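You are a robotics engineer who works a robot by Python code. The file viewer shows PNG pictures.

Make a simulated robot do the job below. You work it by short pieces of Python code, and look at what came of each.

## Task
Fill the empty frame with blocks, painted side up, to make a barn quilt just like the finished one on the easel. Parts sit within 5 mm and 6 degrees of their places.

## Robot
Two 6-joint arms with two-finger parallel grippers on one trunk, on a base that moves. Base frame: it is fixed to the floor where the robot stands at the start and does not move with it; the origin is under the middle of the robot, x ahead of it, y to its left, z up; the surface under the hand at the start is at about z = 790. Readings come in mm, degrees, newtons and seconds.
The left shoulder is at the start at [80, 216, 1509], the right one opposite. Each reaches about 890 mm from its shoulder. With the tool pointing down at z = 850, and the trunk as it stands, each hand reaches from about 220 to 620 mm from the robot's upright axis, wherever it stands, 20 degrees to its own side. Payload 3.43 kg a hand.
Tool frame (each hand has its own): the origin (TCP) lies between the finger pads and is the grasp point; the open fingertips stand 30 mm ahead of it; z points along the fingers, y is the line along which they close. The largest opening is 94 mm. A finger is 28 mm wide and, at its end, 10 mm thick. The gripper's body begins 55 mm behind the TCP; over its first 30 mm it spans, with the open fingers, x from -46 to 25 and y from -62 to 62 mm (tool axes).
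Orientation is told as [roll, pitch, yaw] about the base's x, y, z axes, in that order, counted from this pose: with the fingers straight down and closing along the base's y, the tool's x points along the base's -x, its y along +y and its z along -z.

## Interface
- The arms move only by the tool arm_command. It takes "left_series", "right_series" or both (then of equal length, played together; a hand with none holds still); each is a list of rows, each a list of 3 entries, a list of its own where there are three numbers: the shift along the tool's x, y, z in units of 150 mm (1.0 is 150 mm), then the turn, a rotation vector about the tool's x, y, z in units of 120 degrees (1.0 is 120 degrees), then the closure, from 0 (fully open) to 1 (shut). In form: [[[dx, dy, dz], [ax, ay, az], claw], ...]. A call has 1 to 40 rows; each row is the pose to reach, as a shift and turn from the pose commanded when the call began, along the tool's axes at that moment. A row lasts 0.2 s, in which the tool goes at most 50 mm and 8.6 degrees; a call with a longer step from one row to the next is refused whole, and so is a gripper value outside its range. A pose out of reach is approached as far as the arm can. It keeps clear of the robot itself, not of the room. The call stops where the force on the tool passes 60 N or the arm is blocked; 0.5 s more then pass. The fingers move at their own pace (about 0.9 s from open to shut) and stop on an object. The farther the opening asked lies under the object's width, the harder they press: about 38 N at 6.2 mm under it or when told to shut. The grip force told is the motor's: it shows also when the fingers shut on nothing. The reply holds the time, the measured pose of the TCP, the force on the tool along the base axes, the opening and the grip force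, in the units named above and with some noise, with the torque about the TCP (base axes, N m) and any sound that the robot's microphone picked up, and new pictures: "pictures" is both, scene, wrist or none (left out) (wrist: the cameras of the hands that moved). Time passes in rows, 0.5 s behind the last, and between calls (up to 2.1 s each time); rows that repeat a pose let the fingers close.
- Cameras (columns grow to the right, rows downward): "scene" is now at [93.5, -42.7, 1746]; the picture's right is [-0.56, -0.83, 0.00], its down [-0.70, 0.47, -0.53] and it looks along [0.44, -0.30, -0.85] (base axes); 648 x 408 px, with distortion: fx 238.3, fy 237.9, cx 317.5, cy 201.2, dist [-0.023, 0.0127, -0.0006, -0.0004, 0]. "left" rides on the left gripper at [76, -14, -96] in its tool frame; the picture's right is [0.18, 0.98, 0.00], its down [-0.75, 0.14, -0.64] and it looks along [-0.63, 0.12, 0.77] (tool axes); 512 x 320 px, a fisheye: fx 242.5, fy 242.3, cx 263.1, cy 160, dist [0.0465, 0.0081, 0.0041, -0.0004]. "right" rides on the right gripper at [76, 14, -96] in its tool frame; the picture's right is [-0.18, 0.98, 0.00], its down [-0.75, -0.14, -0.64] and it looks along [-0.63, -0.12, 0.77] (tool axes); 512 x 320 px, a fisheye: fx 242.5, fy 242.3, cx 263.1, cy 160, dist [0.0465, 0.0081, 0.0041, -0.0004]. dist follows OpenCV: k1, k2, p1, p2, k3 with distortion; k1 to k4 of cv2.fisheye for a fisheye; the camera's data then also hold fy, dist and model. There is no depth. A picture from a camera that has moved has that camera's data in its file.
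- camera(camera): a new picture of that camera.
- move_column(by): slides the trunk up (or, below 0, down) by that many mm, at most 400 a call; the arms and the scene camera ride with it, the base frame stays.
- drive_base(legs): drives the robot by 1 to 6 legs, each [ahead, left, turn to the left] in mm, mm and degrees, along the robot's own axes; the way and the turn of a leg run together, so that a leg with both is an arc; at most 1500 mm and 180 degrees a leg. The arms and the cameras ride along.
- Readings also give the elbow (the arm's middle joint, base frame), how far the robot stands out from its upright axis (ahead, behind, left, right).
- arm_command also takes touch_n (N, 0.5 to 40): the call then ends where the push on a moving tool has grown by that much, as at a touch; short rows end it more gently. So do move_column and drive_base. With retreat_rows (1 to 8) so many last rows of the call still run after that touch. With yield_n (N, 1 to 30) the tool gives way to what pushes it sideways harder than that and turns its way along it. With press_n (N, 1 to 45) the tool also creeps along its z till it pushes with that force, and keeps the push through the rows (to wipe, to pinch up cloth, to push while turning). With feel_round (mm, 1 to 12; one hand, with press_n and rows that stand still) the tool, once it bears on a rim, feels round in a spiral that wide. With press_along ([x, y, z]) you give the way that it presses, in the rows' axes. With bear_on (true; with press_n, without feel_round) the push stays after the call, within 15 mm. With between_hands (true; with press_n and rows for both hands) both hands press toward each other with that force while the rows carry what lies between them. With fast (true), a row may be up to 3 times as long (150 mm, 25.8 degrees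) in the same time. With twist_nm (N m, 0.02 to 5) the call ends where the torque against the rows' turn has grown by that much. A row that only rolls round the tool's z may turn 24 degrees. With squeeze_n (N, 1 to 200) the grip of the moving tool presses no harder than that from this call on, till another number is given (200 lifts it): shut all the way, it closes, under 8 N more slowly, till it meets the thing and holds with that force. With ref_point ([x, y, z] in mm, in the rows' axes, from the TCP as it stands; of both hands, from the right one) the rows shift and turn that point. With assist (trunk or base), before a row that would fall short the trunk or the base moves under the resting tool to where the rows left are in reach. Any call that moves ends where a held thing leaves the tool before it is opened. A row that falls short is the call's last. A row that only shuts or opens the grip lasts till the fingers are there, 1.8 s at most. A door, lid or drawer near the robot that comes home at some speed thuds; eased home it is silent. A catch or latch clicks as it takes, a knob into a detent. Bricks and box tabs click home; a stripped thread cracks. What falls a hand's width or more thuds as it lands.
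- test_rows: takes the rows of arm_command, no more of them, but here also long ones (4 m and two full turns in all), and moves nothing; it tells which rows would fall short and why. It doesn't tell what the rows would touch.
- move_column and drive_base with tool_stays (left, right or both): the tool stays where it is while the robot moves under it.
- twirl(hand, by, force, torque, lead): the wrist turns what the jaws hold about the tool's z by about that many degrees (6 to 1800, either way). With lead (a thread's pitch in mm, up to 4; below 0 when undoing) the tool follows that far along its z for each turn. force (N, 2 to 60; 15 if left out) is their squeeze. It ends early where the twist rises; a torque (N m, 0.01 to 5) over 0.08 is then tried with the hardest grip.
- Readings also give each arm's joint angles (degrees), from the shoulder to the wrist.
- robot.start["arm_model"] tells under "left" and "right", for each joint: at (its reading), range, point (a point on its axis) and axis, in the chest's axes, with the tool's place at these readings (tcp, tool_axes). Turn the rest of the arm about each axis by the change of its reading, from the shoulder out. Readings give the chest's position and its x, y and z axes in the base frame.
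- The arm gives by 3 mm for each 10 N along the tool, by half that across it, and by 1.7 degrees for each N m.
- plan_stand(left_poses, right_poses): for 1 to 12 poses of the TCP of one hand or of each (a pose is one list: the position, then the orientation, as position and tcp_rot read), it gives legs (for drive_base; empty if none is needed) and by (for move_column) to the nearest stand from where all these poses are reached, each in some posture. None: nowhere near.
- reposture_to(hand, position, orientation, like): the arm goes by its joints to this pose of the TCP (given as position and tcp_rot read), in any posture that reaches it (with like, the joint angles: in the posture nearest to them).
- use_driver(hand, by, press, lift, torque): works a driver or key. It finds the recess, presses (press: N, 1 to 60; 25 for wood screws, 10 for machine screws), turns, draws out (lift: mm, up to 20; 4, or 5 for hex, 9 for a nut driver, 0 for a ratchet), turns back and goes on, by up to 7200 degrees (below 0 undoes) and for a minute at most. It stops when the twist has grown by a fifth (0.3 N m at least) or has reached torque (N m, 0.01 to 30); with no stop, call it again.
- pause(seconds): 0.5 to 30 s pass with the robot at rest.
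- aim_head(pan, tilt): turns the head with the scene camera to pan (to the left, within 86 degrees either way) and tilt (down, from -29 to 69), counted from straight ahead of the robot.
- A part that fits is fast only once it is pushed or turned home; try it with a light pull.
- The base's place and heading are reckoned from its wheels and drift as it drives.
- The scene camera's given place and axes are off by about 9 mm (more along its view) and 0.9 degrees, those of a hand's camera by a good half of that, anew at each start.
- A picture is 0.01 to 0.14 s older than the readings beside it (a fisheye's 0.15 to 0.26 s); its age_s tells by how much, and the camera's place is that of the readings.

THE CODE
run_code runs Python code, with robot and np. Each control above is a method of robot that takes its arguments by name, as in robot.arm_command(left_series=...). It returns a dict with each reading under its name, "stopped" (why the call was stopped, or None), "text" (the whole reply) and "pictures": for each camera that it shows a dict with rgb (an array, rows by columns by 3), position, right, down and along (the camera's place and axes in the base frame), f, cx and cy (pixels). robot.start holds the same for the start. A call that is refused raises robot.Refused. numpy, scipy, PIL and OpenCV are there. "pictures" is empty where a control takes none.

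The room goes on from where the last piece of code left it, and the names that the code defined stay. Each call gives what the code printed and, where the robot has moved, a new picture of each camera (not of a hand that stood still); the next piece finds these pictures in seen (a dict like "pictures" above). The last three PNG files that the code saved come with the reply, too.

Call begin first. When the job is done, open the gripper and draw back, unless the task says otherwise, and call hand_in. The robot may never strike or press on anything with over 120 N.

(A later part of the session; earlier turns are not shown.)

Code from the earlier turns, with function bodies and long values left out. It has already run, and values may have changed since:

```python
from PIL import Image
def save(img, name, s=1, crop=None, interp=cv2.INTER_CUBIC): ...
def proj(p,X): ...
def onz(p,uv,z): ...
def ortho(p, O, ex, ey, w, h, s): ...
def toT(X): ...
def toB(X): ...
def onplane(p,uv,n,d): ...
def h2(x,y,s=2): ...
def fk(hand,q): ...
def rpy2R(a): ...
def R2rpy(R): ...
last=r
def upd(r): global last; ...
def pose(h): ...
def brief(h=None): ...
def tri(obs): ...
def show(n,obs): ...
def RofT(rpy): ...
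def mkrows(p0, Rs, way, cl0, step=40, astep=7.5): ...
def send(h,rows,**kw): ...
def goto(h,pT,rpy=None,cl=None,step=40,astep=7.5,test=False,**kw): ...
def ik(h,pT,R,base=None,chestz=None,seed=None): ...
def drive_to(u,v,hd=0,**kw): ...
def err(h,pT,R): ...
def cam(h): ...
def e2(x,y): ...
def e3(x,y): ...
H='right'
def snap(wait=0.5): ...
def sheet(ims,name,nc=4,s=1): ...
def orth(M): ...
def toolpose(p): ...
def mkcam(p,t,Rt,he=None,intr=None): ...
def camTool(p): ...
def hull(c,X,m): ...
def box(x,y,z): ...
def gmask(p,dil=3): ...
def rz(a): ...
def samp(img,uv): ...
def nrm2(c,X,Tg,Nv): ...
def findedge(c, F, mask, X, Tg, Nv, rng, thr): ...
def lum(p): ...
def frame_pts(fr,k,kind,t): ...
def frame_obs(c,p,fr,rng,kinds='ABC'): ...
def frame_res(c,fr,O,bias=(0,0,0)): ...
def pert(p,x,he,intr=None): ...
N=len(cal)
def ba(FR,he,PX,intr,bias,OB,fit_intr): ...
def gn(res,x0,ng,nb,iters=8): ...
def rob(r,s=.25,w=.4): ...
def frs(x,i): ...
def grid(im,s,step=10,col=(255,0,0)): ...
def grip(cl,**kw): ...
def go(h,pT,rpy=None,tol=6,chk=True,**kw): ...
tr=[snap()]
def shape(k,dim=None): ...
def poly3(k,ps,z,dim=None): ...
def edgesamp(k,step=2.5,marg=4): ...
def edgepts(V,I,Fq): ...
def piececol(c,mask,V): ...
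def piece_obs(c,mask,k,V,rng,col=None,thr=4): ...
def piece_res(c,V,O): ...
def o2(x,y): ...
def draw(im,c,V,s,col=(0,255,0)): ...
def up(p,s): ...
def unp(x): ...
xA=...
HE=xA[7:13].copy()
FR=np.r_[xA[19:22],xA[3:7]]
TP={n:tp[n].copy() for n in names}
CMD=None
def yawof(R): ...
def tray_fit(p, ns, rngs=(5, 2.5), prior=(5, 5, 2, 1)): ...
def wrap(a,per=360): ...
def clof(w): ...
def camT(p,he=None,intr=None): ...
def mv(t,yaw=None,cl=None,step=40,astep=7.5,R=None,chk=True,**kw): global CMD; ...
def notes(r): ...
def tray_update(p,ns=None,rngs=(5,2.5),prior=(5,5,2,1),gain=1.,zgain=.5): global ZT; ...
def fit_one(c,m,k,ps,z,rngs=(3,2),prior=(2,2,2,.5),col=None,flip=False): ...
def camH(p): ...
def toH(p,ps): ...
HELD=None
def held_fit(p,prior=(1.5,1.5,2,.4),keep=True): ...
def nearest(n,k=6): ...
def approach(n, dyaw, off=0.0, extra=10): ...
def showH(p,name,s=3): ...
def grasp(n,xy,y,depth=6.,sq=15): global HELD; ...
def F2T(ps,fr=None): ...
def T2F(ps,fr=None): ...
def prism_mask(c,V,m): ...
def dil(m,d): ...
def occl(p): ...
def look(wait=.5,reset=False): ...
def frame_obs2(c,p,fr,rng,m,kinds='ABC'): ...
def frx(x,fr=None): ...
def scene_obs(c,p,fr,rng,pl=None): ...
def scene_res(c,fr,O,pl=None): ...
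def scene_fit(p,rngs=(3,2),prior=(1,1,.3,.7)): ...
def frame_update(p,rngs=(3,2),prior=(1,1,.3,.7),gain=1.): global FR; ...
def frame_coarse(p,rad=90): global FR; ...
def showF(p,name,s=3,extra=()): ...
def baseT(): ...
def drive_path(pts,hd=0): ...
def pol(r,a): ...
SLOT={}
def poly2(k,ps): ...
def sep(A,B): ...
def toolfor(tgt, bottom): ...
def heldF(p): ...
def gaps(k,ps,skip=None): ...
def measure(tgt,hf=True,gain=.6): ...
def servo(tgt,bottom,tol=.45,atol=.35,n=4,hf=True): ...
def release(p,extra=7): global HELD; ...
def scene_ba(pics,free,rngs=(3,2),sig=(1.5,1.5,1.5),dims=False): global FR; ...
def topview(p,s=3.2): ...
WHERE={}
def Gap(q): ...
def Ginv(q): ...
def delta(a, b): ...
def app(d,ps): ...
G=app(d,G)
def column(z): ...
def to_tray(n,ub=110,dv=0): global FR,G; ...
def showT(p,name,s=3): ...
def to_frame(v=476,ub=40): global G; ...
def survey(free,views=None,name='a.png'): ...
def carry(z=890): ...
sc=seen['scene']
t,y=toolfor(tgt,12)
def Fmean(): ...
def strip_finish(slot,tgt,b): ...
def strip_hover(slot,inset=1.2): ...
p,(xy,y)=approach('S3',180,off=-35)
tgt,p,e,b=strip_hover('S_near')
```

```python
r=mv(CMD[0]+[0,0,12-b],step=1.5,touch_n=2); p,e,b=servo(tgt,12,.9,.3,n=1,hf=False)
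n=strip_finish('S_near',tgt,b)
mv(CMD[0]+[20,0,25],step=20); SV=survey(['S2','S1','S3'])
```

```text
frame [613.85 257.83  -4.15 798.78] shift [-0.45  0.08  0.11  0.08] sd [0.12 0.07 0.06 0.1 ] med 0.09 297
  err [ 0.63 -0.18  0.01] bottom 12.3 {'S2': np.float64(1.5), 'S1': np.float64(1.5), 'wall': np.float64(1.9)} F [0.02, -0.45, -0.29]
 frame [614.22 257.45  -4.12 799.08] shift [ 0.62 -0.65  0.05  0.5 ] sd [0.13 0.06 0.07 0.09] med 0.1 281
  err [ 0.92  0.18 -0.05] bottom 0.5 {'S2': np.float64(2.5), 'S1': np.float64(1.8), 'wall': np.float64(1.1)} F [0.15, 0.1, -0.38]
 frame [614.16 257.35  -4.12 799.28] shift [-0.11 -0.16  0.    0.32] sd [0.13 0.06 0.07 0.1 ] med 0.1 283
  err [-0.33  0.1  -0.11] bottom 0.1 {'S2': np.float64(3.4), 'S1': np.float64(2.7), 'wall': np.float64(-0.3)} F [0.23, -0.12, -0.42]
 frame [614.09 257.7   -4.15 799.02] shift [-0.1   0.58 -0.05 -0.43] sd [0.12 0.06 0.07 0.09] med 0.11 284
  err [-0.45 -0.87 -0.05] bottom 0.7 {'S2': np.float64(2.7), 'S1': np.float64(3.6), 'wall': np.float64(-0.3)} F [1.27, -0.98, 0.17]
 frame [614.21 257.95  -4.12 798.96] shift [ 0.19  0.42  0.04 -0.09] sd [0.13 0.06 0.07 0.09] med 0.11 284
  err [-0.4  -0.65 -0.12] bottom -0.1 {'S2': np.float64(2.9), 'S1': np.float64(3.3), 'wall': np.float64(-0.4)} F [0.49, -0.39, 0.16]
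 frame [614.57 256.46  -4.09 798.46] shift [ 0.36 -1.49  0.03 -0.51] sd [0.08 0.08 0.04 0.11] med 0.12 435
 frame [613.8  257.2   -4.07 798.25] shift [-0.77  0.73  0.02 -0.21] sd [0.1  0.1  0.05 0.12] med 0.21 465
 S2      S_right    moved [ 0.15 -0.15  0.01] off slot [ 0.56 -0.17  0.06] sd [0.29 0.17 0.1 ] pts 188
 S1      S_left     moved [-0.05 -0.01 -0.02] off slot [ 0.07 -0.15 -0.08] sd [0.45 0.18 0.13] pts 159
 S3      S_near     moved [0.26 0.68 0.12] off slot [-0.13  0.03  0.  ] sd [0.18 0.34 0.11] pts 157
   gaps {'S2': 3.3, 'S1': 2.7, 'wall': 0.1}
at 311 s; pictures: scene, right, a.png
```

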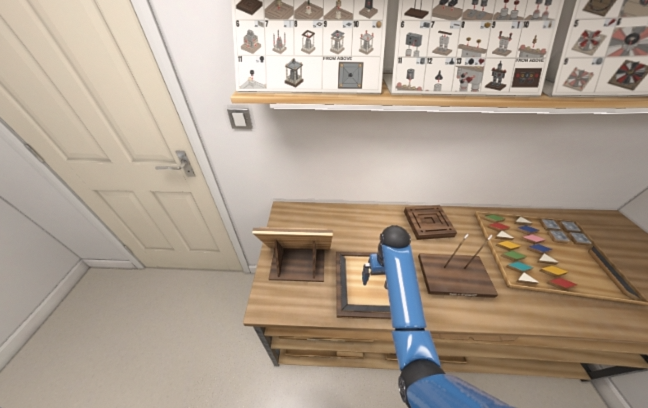

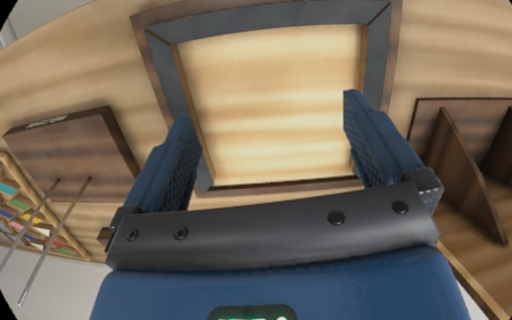

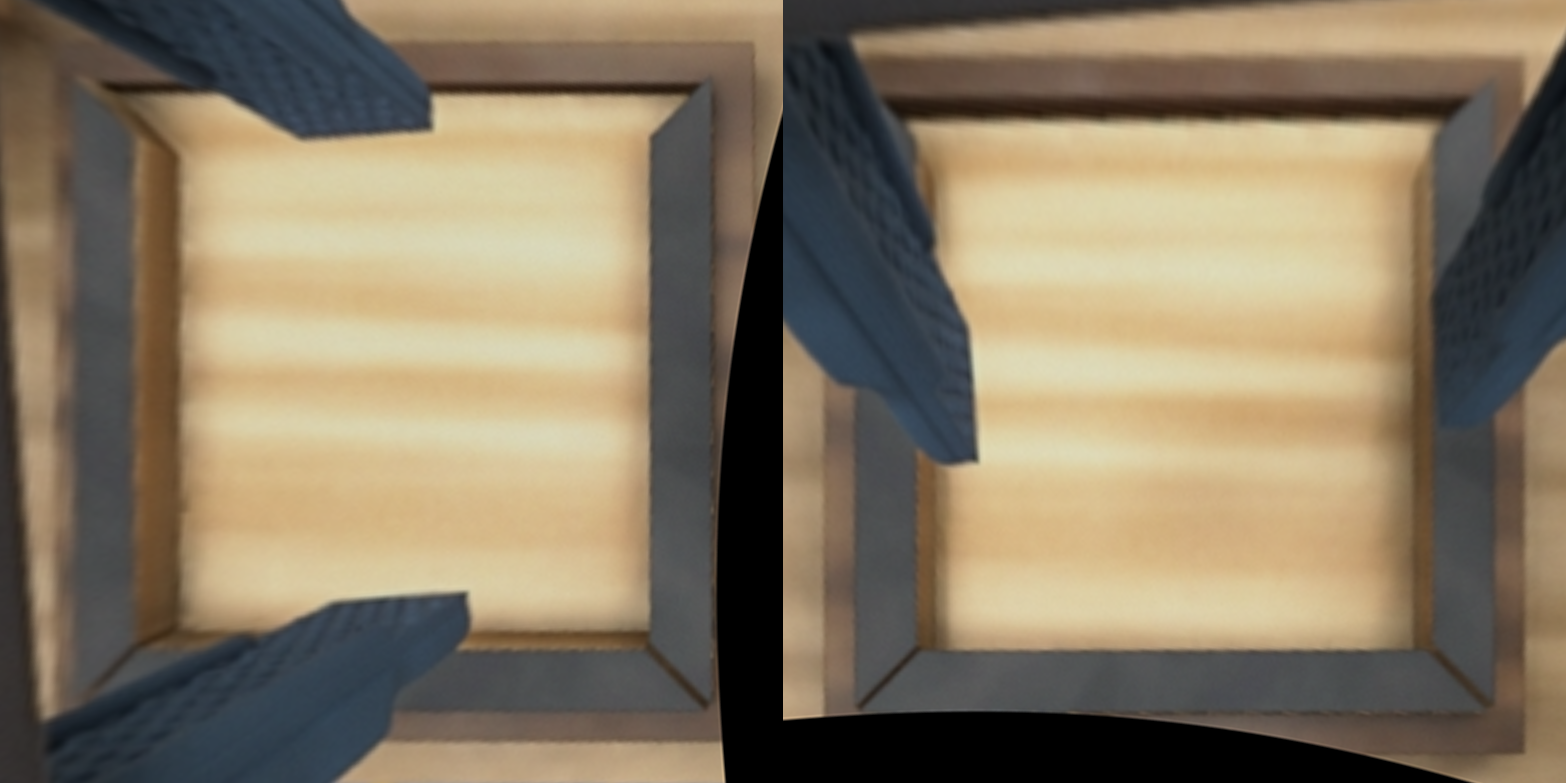

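```python
TP0=unp(xA)[3]; R=rz(-7.1); ims=[]
for i in (0,5,6):
    c=pert(tr[i],unp(xA)[4][N+i],HE); O=np.r_[TP0['S4'][:2],806]+R@[-105,-5,0]
    ims.append(grid(ortho(c,O,-R[:,1],-R[:,0],80,80,6),6,10))
for i in (3,9,2):
    c=pert(tr[i],unp(xA)[4][N+i],HE); O=np.r_[TP0['Q3'][:2],806]+R@[20,-20,0]
    ims.append(grid(ortho(c,O,-R[:,1],-R[:,0],80,80,6),6,10))
sheet(ims,'a.png',3)
```

```text
at 311 s; pictures: a.png
```

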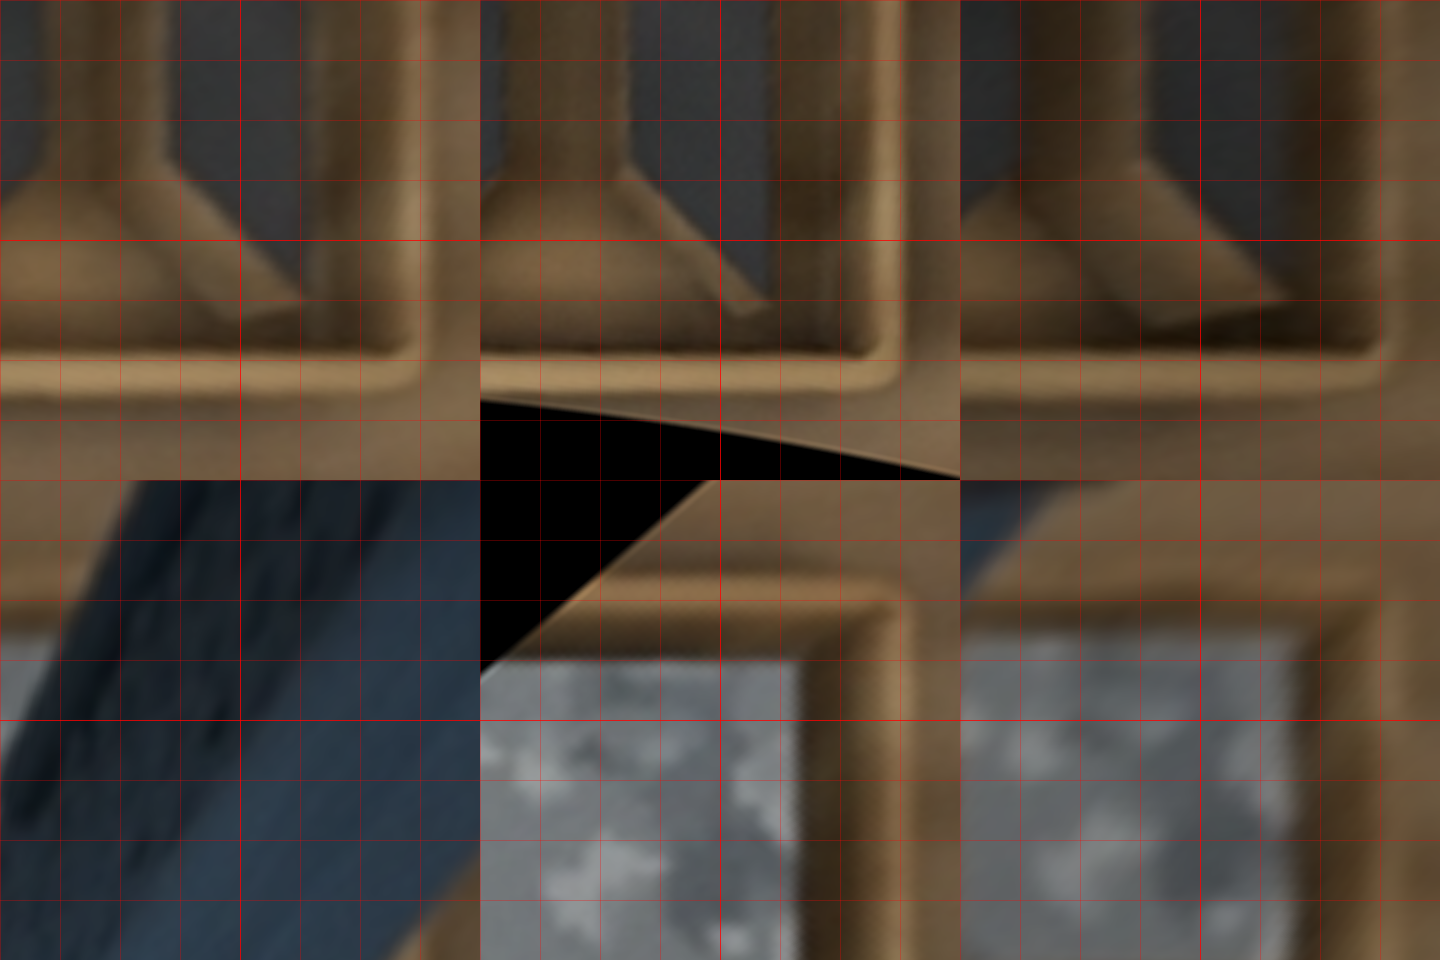

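```python
to_tray('S4'); p,(xy,y)=approach('S4',0,off=-35,extra=9)
p=grasp('S4',xy,y,6.0,30); showH(p,'b.png')
p=to_frame(v=450,ub=70)
tgt,p,e,b=strip_hover('S_far',1.0); showF(p,'a.png')
```

```text
base [ 105.2 -469.8   -3.6]
 tray shift [ 4.99  7.19 -0.13 -1.8 ] med 0.1 716
 tray shift [ 0.33  0.37 -0.05  0.86] med 0.11 297
 own [ 0.35 -0.1  -0.03] 0.13 108
 tray shift [-0.54  0.11  0.03 -0.22] med 0.16 117
 tray shift [-1.   -0.45  0.1   0.04] med 0.21 154
 before [34.79 -0.22  0.38] -25.86 0.26 76
 grip 22.3 26.3 [-0.52, -0.06, 0.56]
 held [34.59 -0.57 -0.05] z -25.83 med 0.37 41 open 22.3
 F [0.28, 0.37, -0.65]
 base [130.6 456.   -5.6]
 coarse 0.8 -1.0 [  8.4 -17.8]
 frame [630.21 247.37  -5.5  799.82] shift [ 1.27  0.49 -0.3   1.57] sd [0.1  0.07 0.05 0.12] med 0.15 394
 held [34.69 -0.29  0.05] z -25.83 med 0.15 37 open 22.3
 frame [629.9  248.13  -5.39 800.56] shift [-0.52  1.26  0.17  1.24] sd [0.11 0.43 0.1  0.14] med 0.11 189
  err [ 1.13 -1.09 -0.34] bottom 53.4 {'S2': np.float64(1.0), 'S1': np.float64(3.6), 'wall': np.float64(-0.6)} F [0.27, -0.16, -0.43]
 frame [629.19 248.28  -5.37 800.6 ] shift [-1.18  0.26  0.04  0.07] sd [0.12 0.58 0.13 0.22] med 0.28 129
  err [1.59 0.23 0.  ] bottom 20.3 {'S2': np.float64(2.8), 'S1': np.float64(2.6), 'wall': np.float64(-0.3)} F [0.05, 0.36, -0.6]
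 frame [629.05 248.34  -5.33 800.78] shift [-0.23  0.09  0.07  0.3 ] sd [0.13 0.57 0.13 0.21] med 0.26 126
  err [ 0.06 -0.52 -0.06] bottom 20.0 {'S2': np.float64(1.1), 'S1': np.float64(2.1), 'wall': np.float64(1.1)} F [0.07, -0.23, -0.21]
at 348 s; pictures: scene, right, left, b.png, a.png
```

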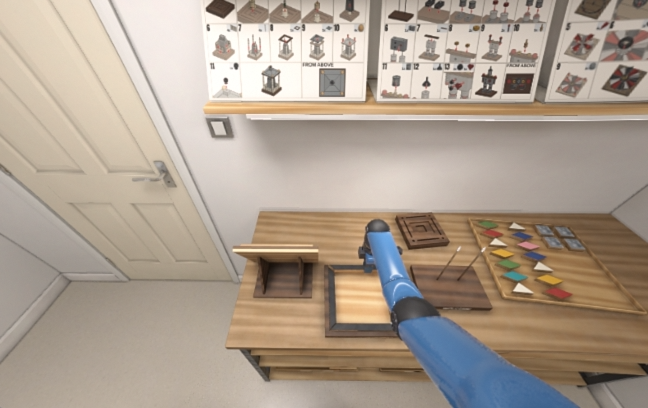

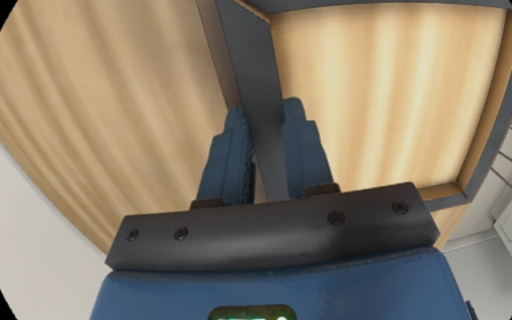

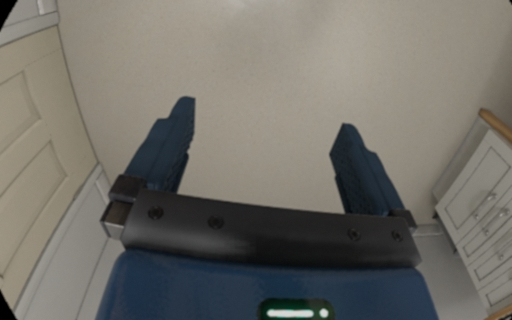

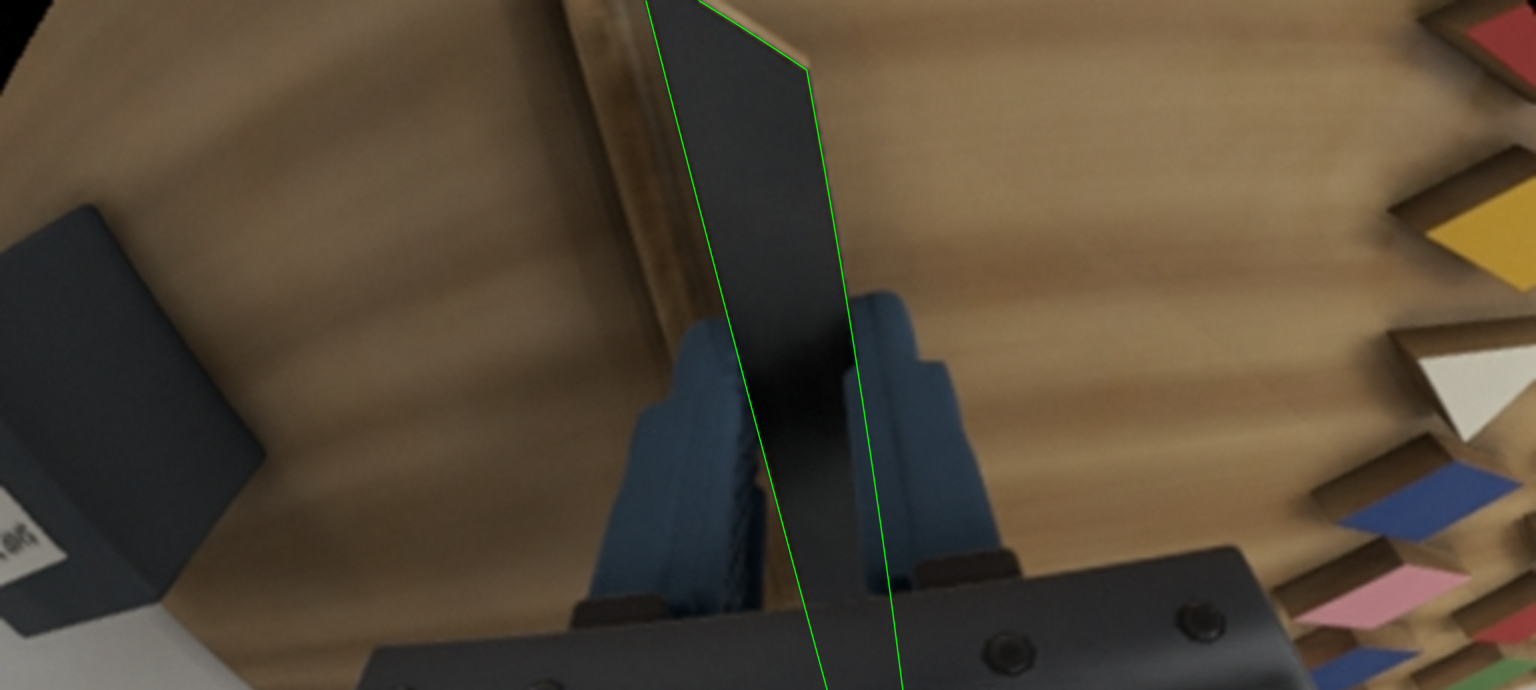

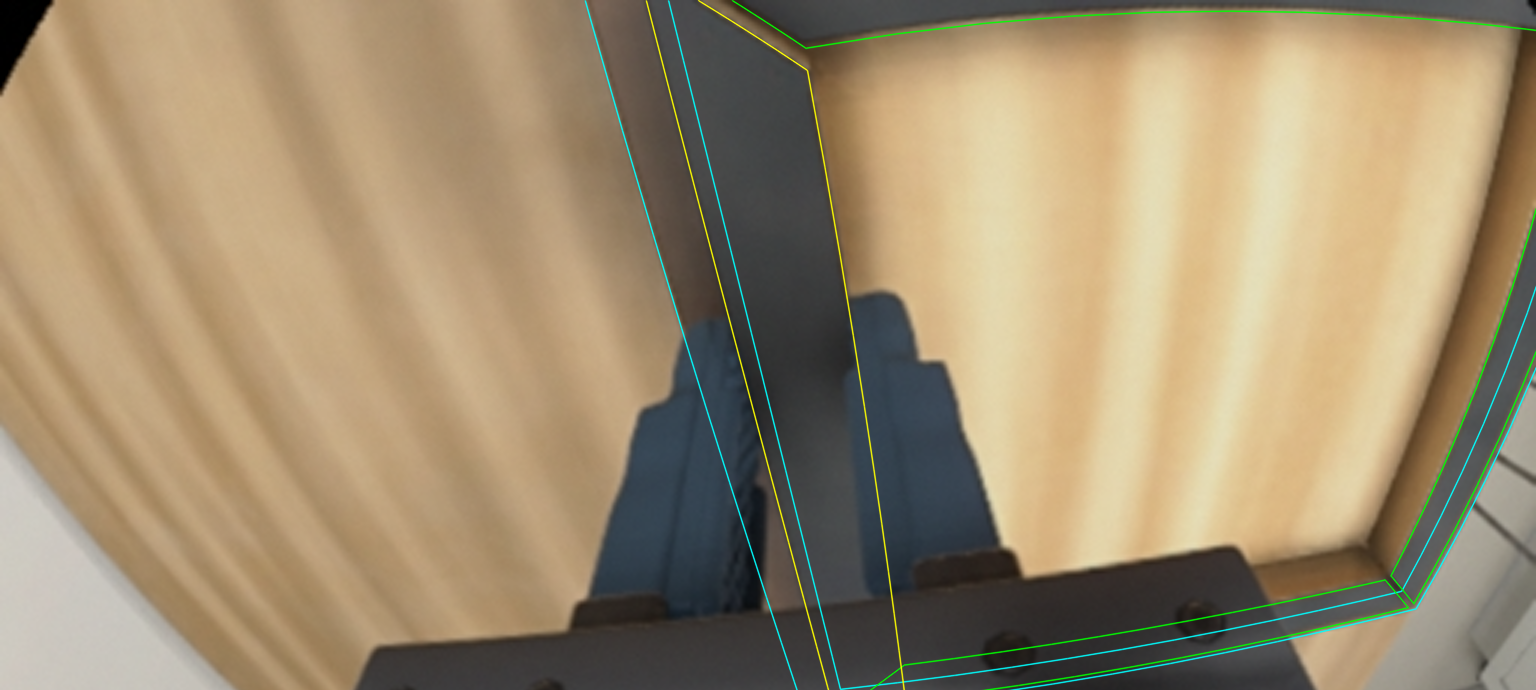

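```python
_DIR={n:np.random.RandomState(0).dirichlet(np.ones(n)*.6,1500) for n in (3,4)}
def piececol(c,mask,V):
    g=_DIR[len(V)]@V; g=V.mean(0)+(g-V.mean(0))*.82
    uv=proj(c,g); ok=(uv[:,0]>1)&(uv[:,0]<510)&(uv[:,1]>1)&(uv[:,1]<318); uv=uv[ok].round().astype(int)
    uv=uv[mask[uv[:,1],uv[:,0]]==0]
    if len(uv)<10: return None
    return np.median(c['rgb'][uv[:,1],uv[:,0]].astype(np.float32),0)
p,e,b=servo(tgt,21,.6,.22,n=3,hf=False)
r=mv(CMD[0]+[0,0,12-b],step=1.5,touch_n=2); p,e,b=servo(tgt,12,.9,.3,n=1,hf=False)
n=strip_finish('S_far',tgt,b)
mv(CMD[0]+[-20,0,25],step=20); SV=survey(['S2','S1','S3','S4'],[(0,-60,950,90),(-30,0,940,0),(10,40,950,-90)])
```

```text
frame [628.95 248.02  -5.4  800.95] shift [-0.17 -0.53 -0.11  0.27] sd [0.11 0.08 0.06 0.14] med 0.24 167
  err [0.1  0.31 0.08] bottom 19.9 {'S2': np.float64(1.9), 'S1': np.float64(1.3), 'wall': np.float64(1.0)} F [-0.72, 0.17, -0.43]
 frame [629.28 248.16  -5.41 800.68] shift [ 0.56  0.23 -0.03 -0.45] sd [0.1  0.08 0.06 0.13] med 0.15 156
  err [-0.11 -0.44  0.08] bottom 12.8 {'S2': np.float64(1.2), 'S1': np.float64(1.7), 'wall': np.float64(1.2)} F [0.01, 0.14, -0.82]
 frame [629.24 248.18  -5.41 800.34] shift [-0.07  0.03  0.01 -0.56] sd [0.1  0.07 0.05 0.12] med 0.13 142
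  err [-1.4  -0.26  0.05] bottom 1.9 {'S2': np.float64(1.1), 'S1': np.float64(1.4), 'wall': np.float64(1.6)} F [-0.07, -0.03, -0.5]
 frame [629.34 248.12  -5.41 800.2 ] shift [ 0.17 -0.11 -0.01 -0.23] sd [0.1  0.07 0.05 0.12] med 0.12 143
  err [-0.17 -0.24  0.04] bottom 1.4 {'S2': np.float64(2.0), 'S1': np.float64(2.3), 'wall': np.float64(0.3)} F [-0.26, -0.03, -0.67]
 frame [629.68 248.09  -5.43 800.15] shift [ 0.57 -0.05 -0.02 -0.09] sd [0.1  0.07 0.06 0.12] med 0.13 143
  err [-0.36 -0.24  0.06] bottom 1.4 {'S2': np.float64(1.9), 'S1': np.float64(2.2), 'wall': np.float64(0.5)} F [0.14, -0.14, 0.07]
 frame [629.79 247.96  -5.41 799.79] shift [ 0.18 -0.22  0.03 -0.6 ] sd [0.1  0.07 0.06 0.12] med 0.11 142
  err [ 0.48 -0.21 -0.08] bottom 2.1 {'S2': np.float64(2.3), 'S1': np.float64(2.9), 'wall': np.float64(-0.4)} F [-0.51, 0.49, -0.71]
 frame [630.06 247.91  -5.41 799.63] shift [ 0.44 -0.08 -0.   -0.28] sd [0.1  0.07 0.05 0.12] med 0.11 142
  err [ 0.48 -0.22 -0.09] bottom 2.1 {'S2': np.float64(2.3), 'S1': np.float64(3.0), 'wall': np.float64(-0.4)} F [-0.95, 0.64, -0.59]
 frame [630.33 247.91  -5.42 799.59] shift [ 0.46  0.   -0.01 -0.06] sd [0.1  0.07 0.05 0.12] med 0.11 142
  err [ 0.5  -0.27 -0.09] bottom 1.9 {'S2': np.float64(2.3), 'S1': np.float64(3.0), 'wall': np.float64(-0.4)} F [-2.54, 1.39, -0.04]
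 frame [630.36 247.88  -5.39 799.49] shift [ 0.04 -0.05  0.04 -0.18] sd [0.1  0.07 0.05 0.12] med 0.12 142
  err [ 0.51 -0.24 -0.08] bottom 0.7 {'S2': np.float64(2.3), 'S1': np.float64(3.0), 'wall': np.float64(-0.4)} F [-2.26, 1.25, 0.9]
 frame [629.93 248.28  -5.38 798.95] shift [-0.43  0.4   0.01 -0.53] sd [0.1  0.08 0.05 0.12] med 0.2 444
 frame [630.78 247.9   -5.51 799.88] shift [ 0.85 -0.38 -0.13  0.92] sd [0.13 0.1  0.07 0.12] med 0.16 364
resync [ 2.7  2.5 -2.1]
 frame [631.56 248.45  -5.33 797.48] shift [ 0.78  0.55  0.18 -2.39] sd [0.09 0.1  0.06 0.12] med 0.19 422
 S2      S_right    moved [-0.46  0.14 -0.02] off slot [ 0.11 -0.03  0.04] sd [0.31 0.14 0.09] pts 282
 S1      S_left     moved [0.42 0.08 0.09] off slot [ 0.49 -0.07  0.  ] sd [0.43 0.15 0.11] pts 218
 S3      S_near     moved [-0.25  0.54  0.02] off slot [-0.38  0.57  0.03] sd [0.13 0.37 0.11] pts 159
 S4      S_far      moved [-0.52  0.19  0.22] off slot [-0.02 -0.05  0.14] sd [0.12 0.42 0.1 ] pts 218
   gaps {'S2': 2.6, 'S1': 2.0, 'wall': -0.0}
at 369 s; pictures: scene, right
```

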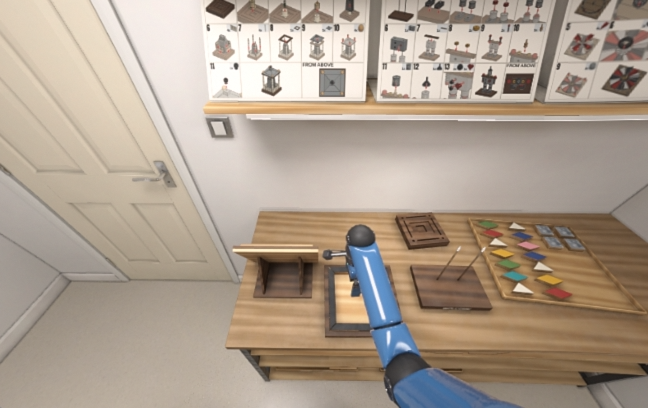

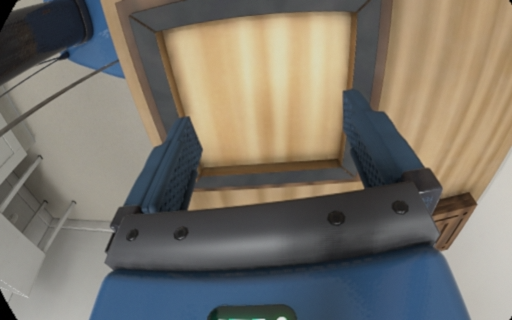

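```python
mv([FR[0]-60,FR[1]-20,930],-30); carry()
b=baseT(); Rb=rz(b[2])[:2,:2]
for rel,y in (([380,-450],-30),([250,-600],-60),([90,-620],-60)):
    mv([*(b[:2]+Rb@rel),890],b[2]+y); print(last['stands out'])
mv([*(b[:2]+Rb@[250,-600]),890],b[2]-30); mv([*(b[:2]+Rb@[330,-500]),890],b[2]+75); p=look()
print(Ginv(baseT()),baseT()[2]-G[2],last['stands out'])
c=camT(p); R=rz(G[2]); ims=[]
for z in (150,790): ims.append(grid(ortho(c,np.r_[Gap((400,Ginv(baseT())[1]-250)),z],-R[:,1],-R[:,0],800,800,1),1,50))
Image.fromarray(np.hstack(ims)).save('a.png')
Image.fromarray(np.hstack([topview(q,2.2) for q in SV])).save('b.png')
mv([*(b[:2]+Rb@[400,-400]),890],b[2]+20); carry()
```

```text
[429.0, 405.0, 667.0, 513.0]
[306.0, 405.0, 666.0, 655.0]
[305.0, 405.0, 667.0, 669.0]
[ 67.86542159 455.44147504] -0.7539087362151093 [392.0, 405.0, 667.0, 601.0]
at 387 s; pictures: scene, right, a.png, b.png
```

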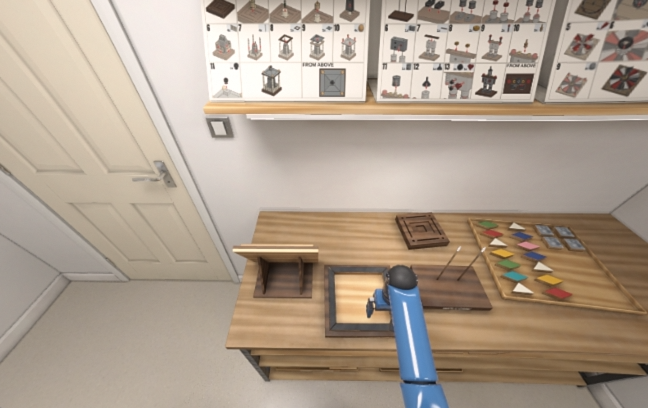

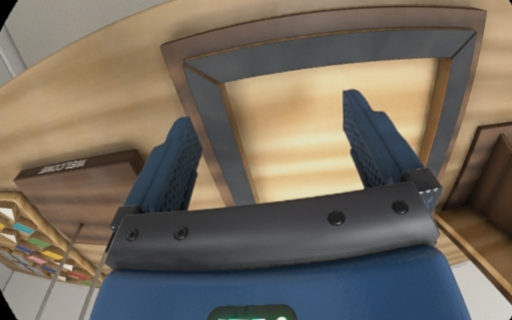

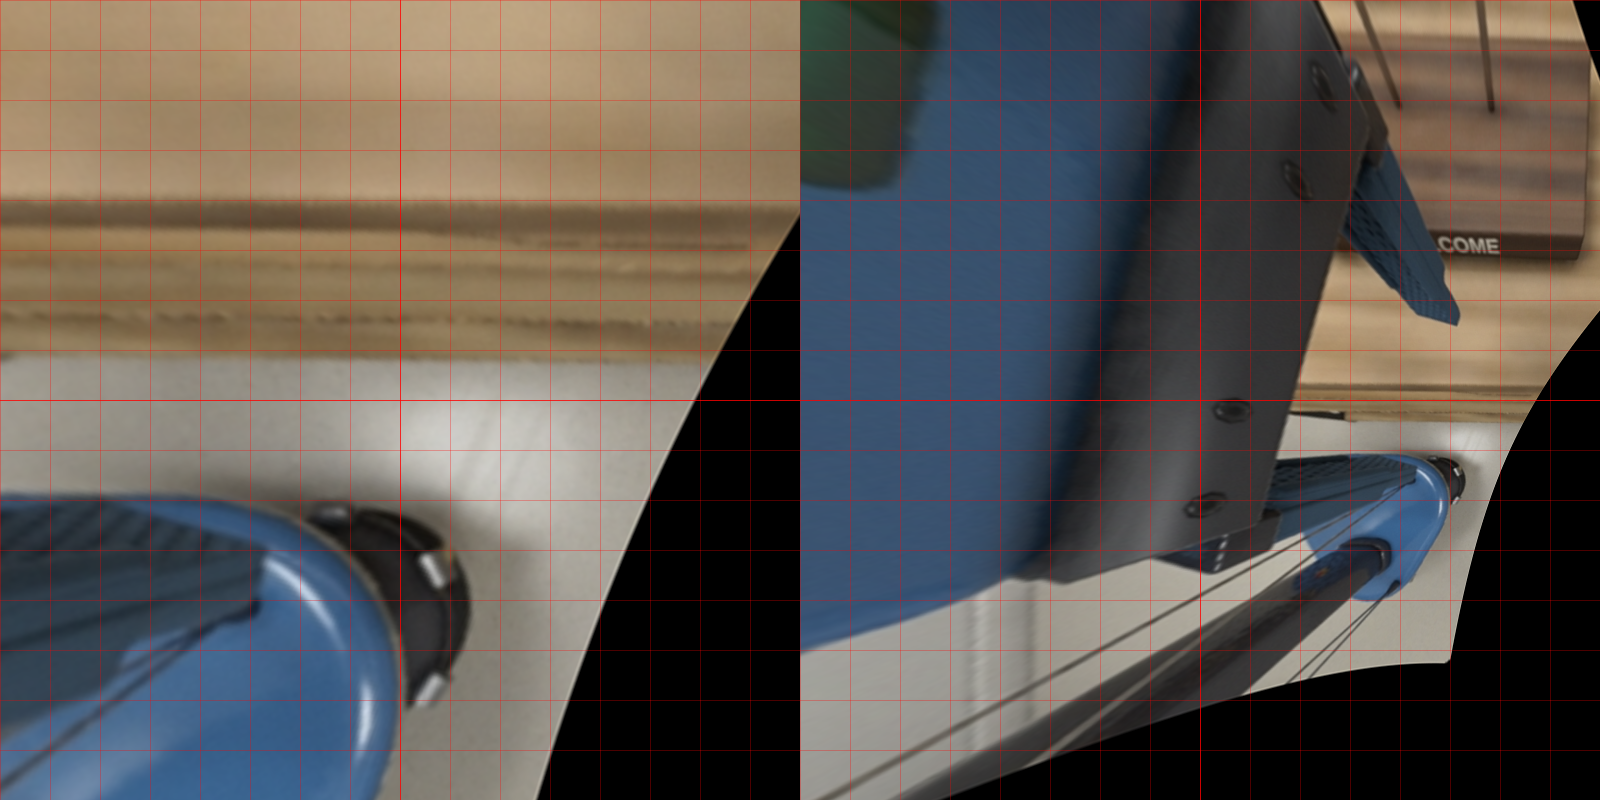

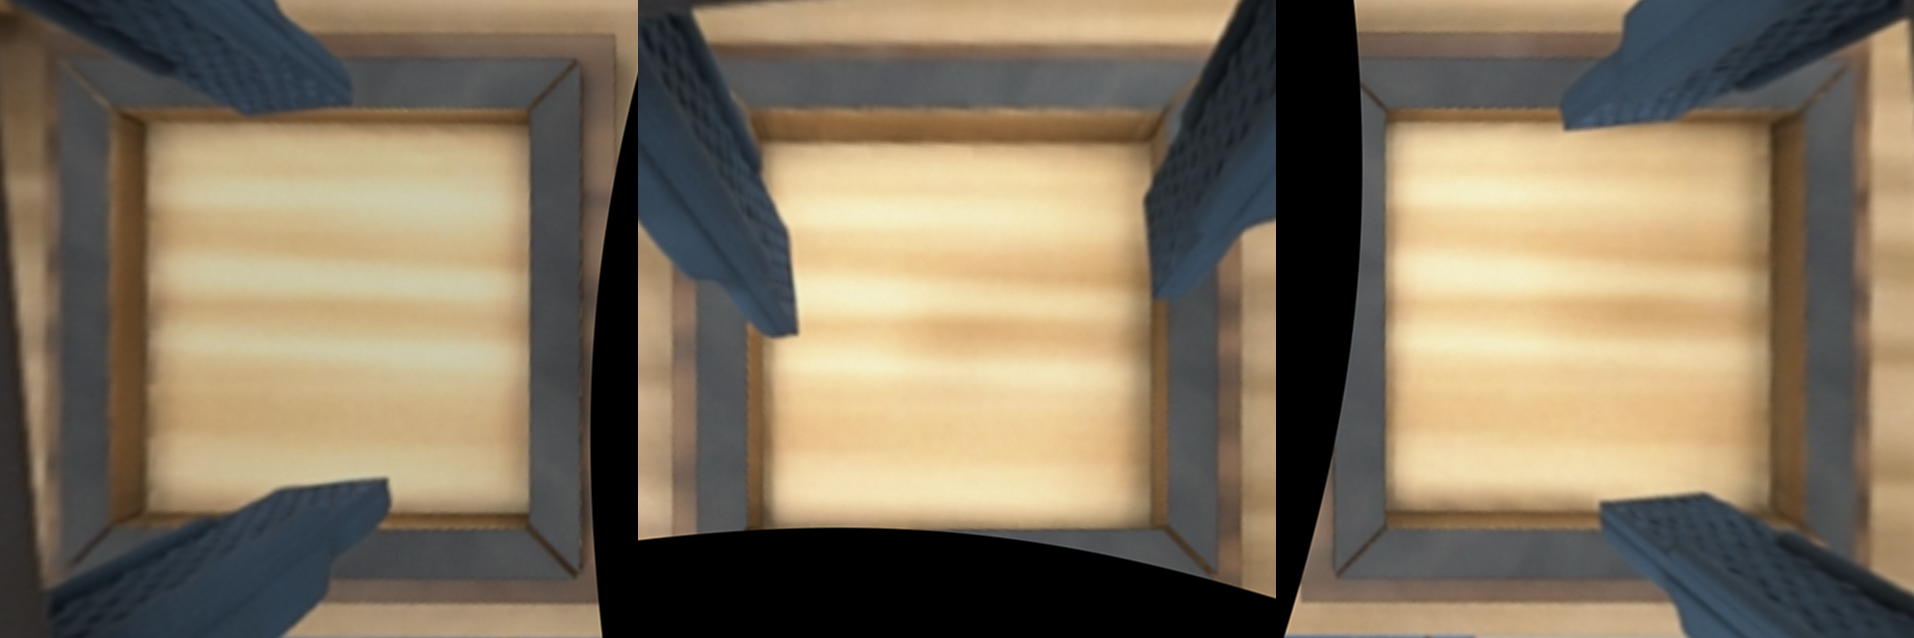

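```python
def col_stay(z):
    dz=z-last['chest position'][2]
    if abs(dz)>8:
        r=upd(robot.move_column(by=float(dz),tool_stays='right')); notes(r)
        if r['stopped']: print(r['text']); look(reset=True); raise RuntimeError('column')
        look(reset=True); print(' chest',last['chest position'][2],CMD[0].round(1))
def out_pose(h=600,z=935,yaw=None):
    b=baseT(); xy=b[:2]+rz(b[2])[:2,:2]@[80+h,-216]; mv([*xy,z],b[2] if yaw is None else yaw,step=30)
def need_chest(xy,z=836):
    b=baseT(); sh=b[:2]+rz(b[2])[:2,:2]@[80,-216]; h=np.linalg.norm(np.array(xy)-sh)
    if h>672: return None,h
    return min(1428,z+205+np.sqrt(max(666**2-h*h,90**2))),h
def lower_for(n):
    cz,h=need_chest(TP[n][:2]); print(' reach',round(h),cz)
    if cz is None: raise RuntimeError('too far')
    if cz<1420:
        if cz<1340: out_pose(600,935)
        if cz<1250:
            col_stay(1260); mv([TP[n][0]-10,TP[n][1],905]); 
        col_stay(cz); p=look(); tray_update(p,None,(6,2.5),(5,5,1,3),zgain=1)
def raise_back():
    cz=last['chest position'][2]
    if cz<1420:
        if cz<1250: mv([*CMD[0][:2],905]); col_stay(1260)
        out_pose(590,935 if cz>1255 else 925); col_stay(1428)
def aim(slot,yaw,bias=(0,0)):
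    k=slot[0]; per={'Q':90,'D':180,'T':360}[k]; tgt=SLOT[slot]+np.r_[bias,0]
    want=yaw+HELD['ps'][2]; tgt[2]=want+wrap(tgt[2]-want,per); return tgt
def hover(tgt):
    t,y=toolfor(tgt,50); mv(t,y,step=30); measure(tgt)
    t,y=toolfor(tgt,21); mv(t,y,step=15); return servo(tgt,21,.5,.45,n=4)
to_tray('Q2',ub=118); lower_for('Q2')
p,(xy,y)=approach('Q2',0); showT(p,'c.png')
p=grasp('Q2',xy,y,5.2,15); showH(p,'b.png')
```

```text
base [ 111.6 -400.1   -5.1]
 tray shift [ 0.38  2.4   0.09 -0.11] med 0.09 688
 reach 624 1274.8010076385751
 chest 1277.0 [ 768.6 -674.6  936.4]
 tray shift [-1.52 -0.97 -0.09  1.66] med 0.09 657
 tray shift [ 1.09 -0.11 -0.08  0.91] med 0.06 370
 own [ 0.18 -0.12 -0.05] 0.06 72
 tray shift [-0.22 -0.08 -0.07 -0.28] med 0.08 228
 before [-1.35 -0.51  0.16] -24.96 0.13 69
 grip 53.2 14.4 [0.12, 0.09, 0.03]
 held [-0.9  -0.29 -0.02] z -25.11 med 0.06 27 open 53.2
 F [-0.1, -0.33, -0.2]
at 409 s; pictures: scene, right, left, c.png, b.png
```

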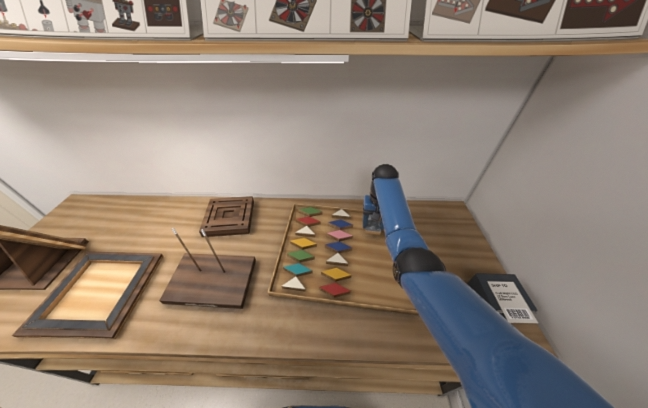

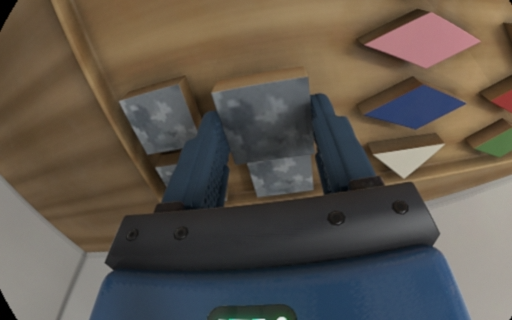

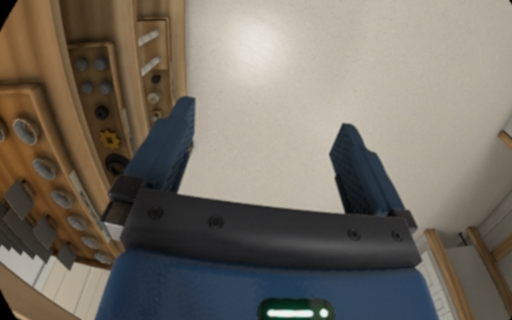

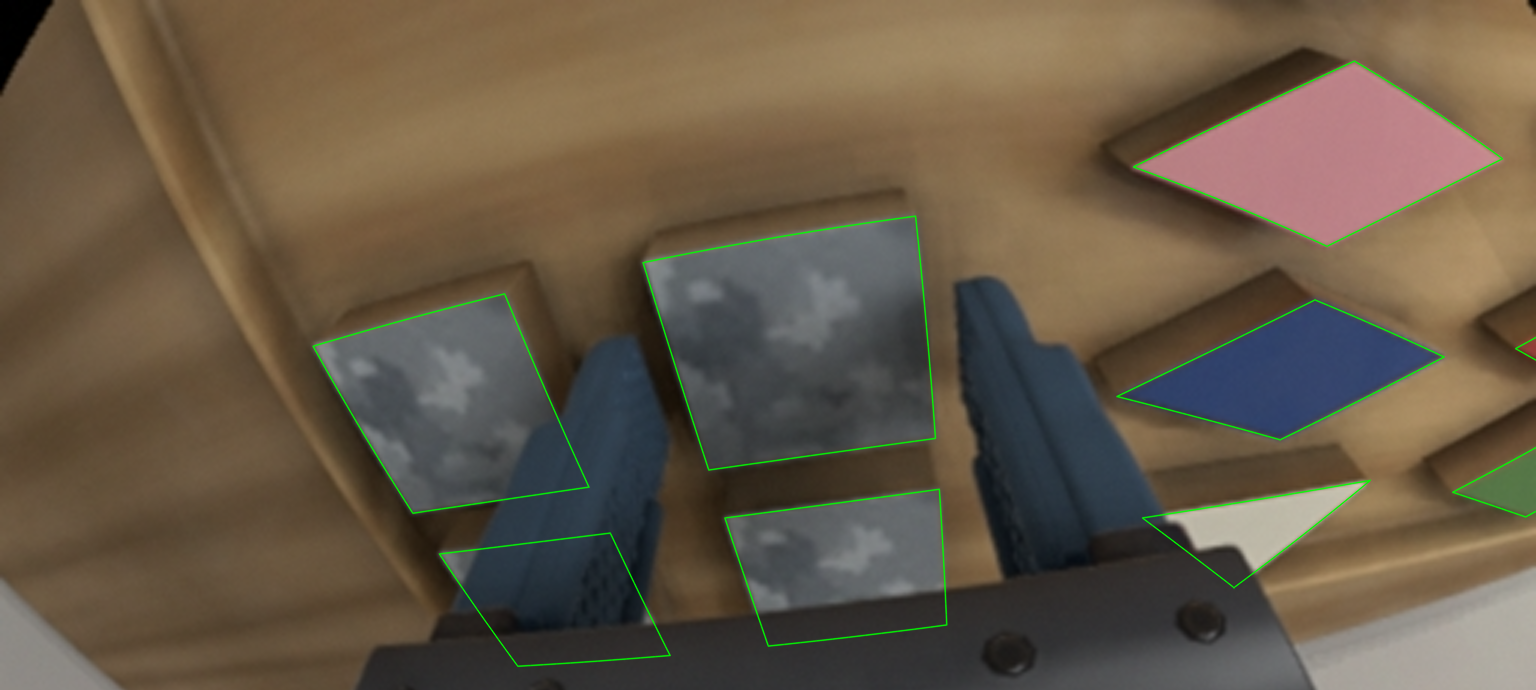

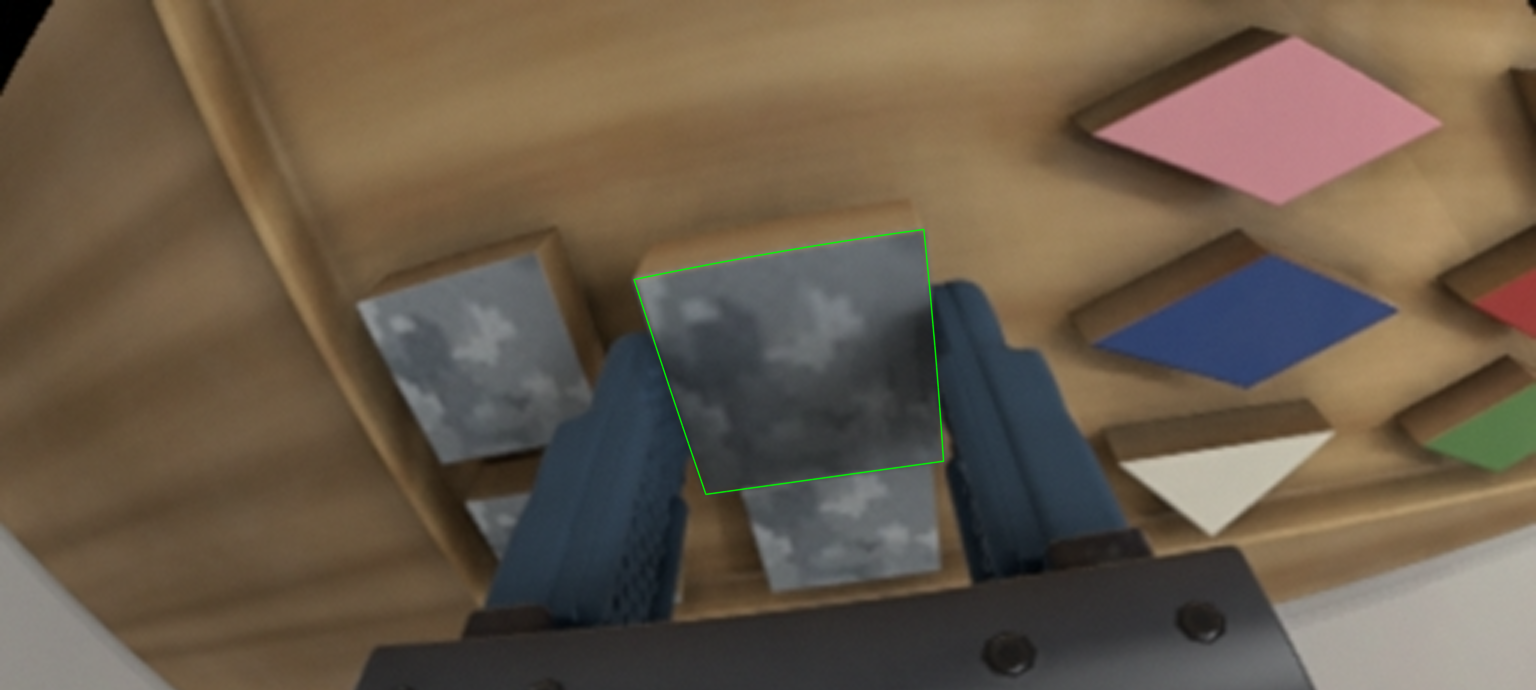

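```python
def hover(tgt,tol=.5):
    t,y=toolfor(tgt,50); mv(t,y,step=30); measure(tgt,False)
    t,y=toolfor(tgt,21); mv(t,y,step=15); p,e,b=servo(tgt,21,tol,.45,n=4,hf=False); held_fit(p,keep=False); return p,e,b
raise_back(); p=to_frame(v=460,ub=50)
tgt=aim('Q_fr',0,(.5,-.5)); ent=tgt+[-2,2,0]
p,e,b=hover(ent,1.); showF(p,'a.png',extra=[('Q',tgt)])
```

```text
chest 1423.8 [ 760.6 -672.7  932.7]
 base [110.8 447.8  -5.3]
 coarse 1.12 -1.0 [ 6.  -9.7]
 frame [636.41 241.02  -6.51 799.28] shift [-0.24  0.1  -0.27  1.8 ] sd [0.09 0.09 0.06 0.12] med 0.17 391
 held [-0.04 -0.71 -0.09] z -26.89 med 0.07 43 open 53.2
 frame [635.81 241.43  -6.52 799.68] shift [-1.01  0.68 -0.02  0.67] sd [0.18 0.1  0.1  0.11] med 0.14 238
  err [ 0.76 -1.23  0.22] bottom 49.2 {'S2': np.float64(1.6), 'S4': np.float64(2.3)} F [0.17, -0.18, -0.38]
 frame [635.34 241.88  -6.53 800.25] shift [-0.77  0.75 -0.02  0.95] sd [0.12 0.07 0.06 0.09] med 0.15 263
  err [ 0.38 -0.63 -0.08] bottom 19.7 {'S2': np.float64(2.2), 'S4': np.float64(2.6)} F [-0.09, 0.14, -0.24]
 held [-0.45 -0.57 -0.06] z -25.72 med 0.07 43 open 53.2
at 428 s; pictures: scene, right, left, a.png
```

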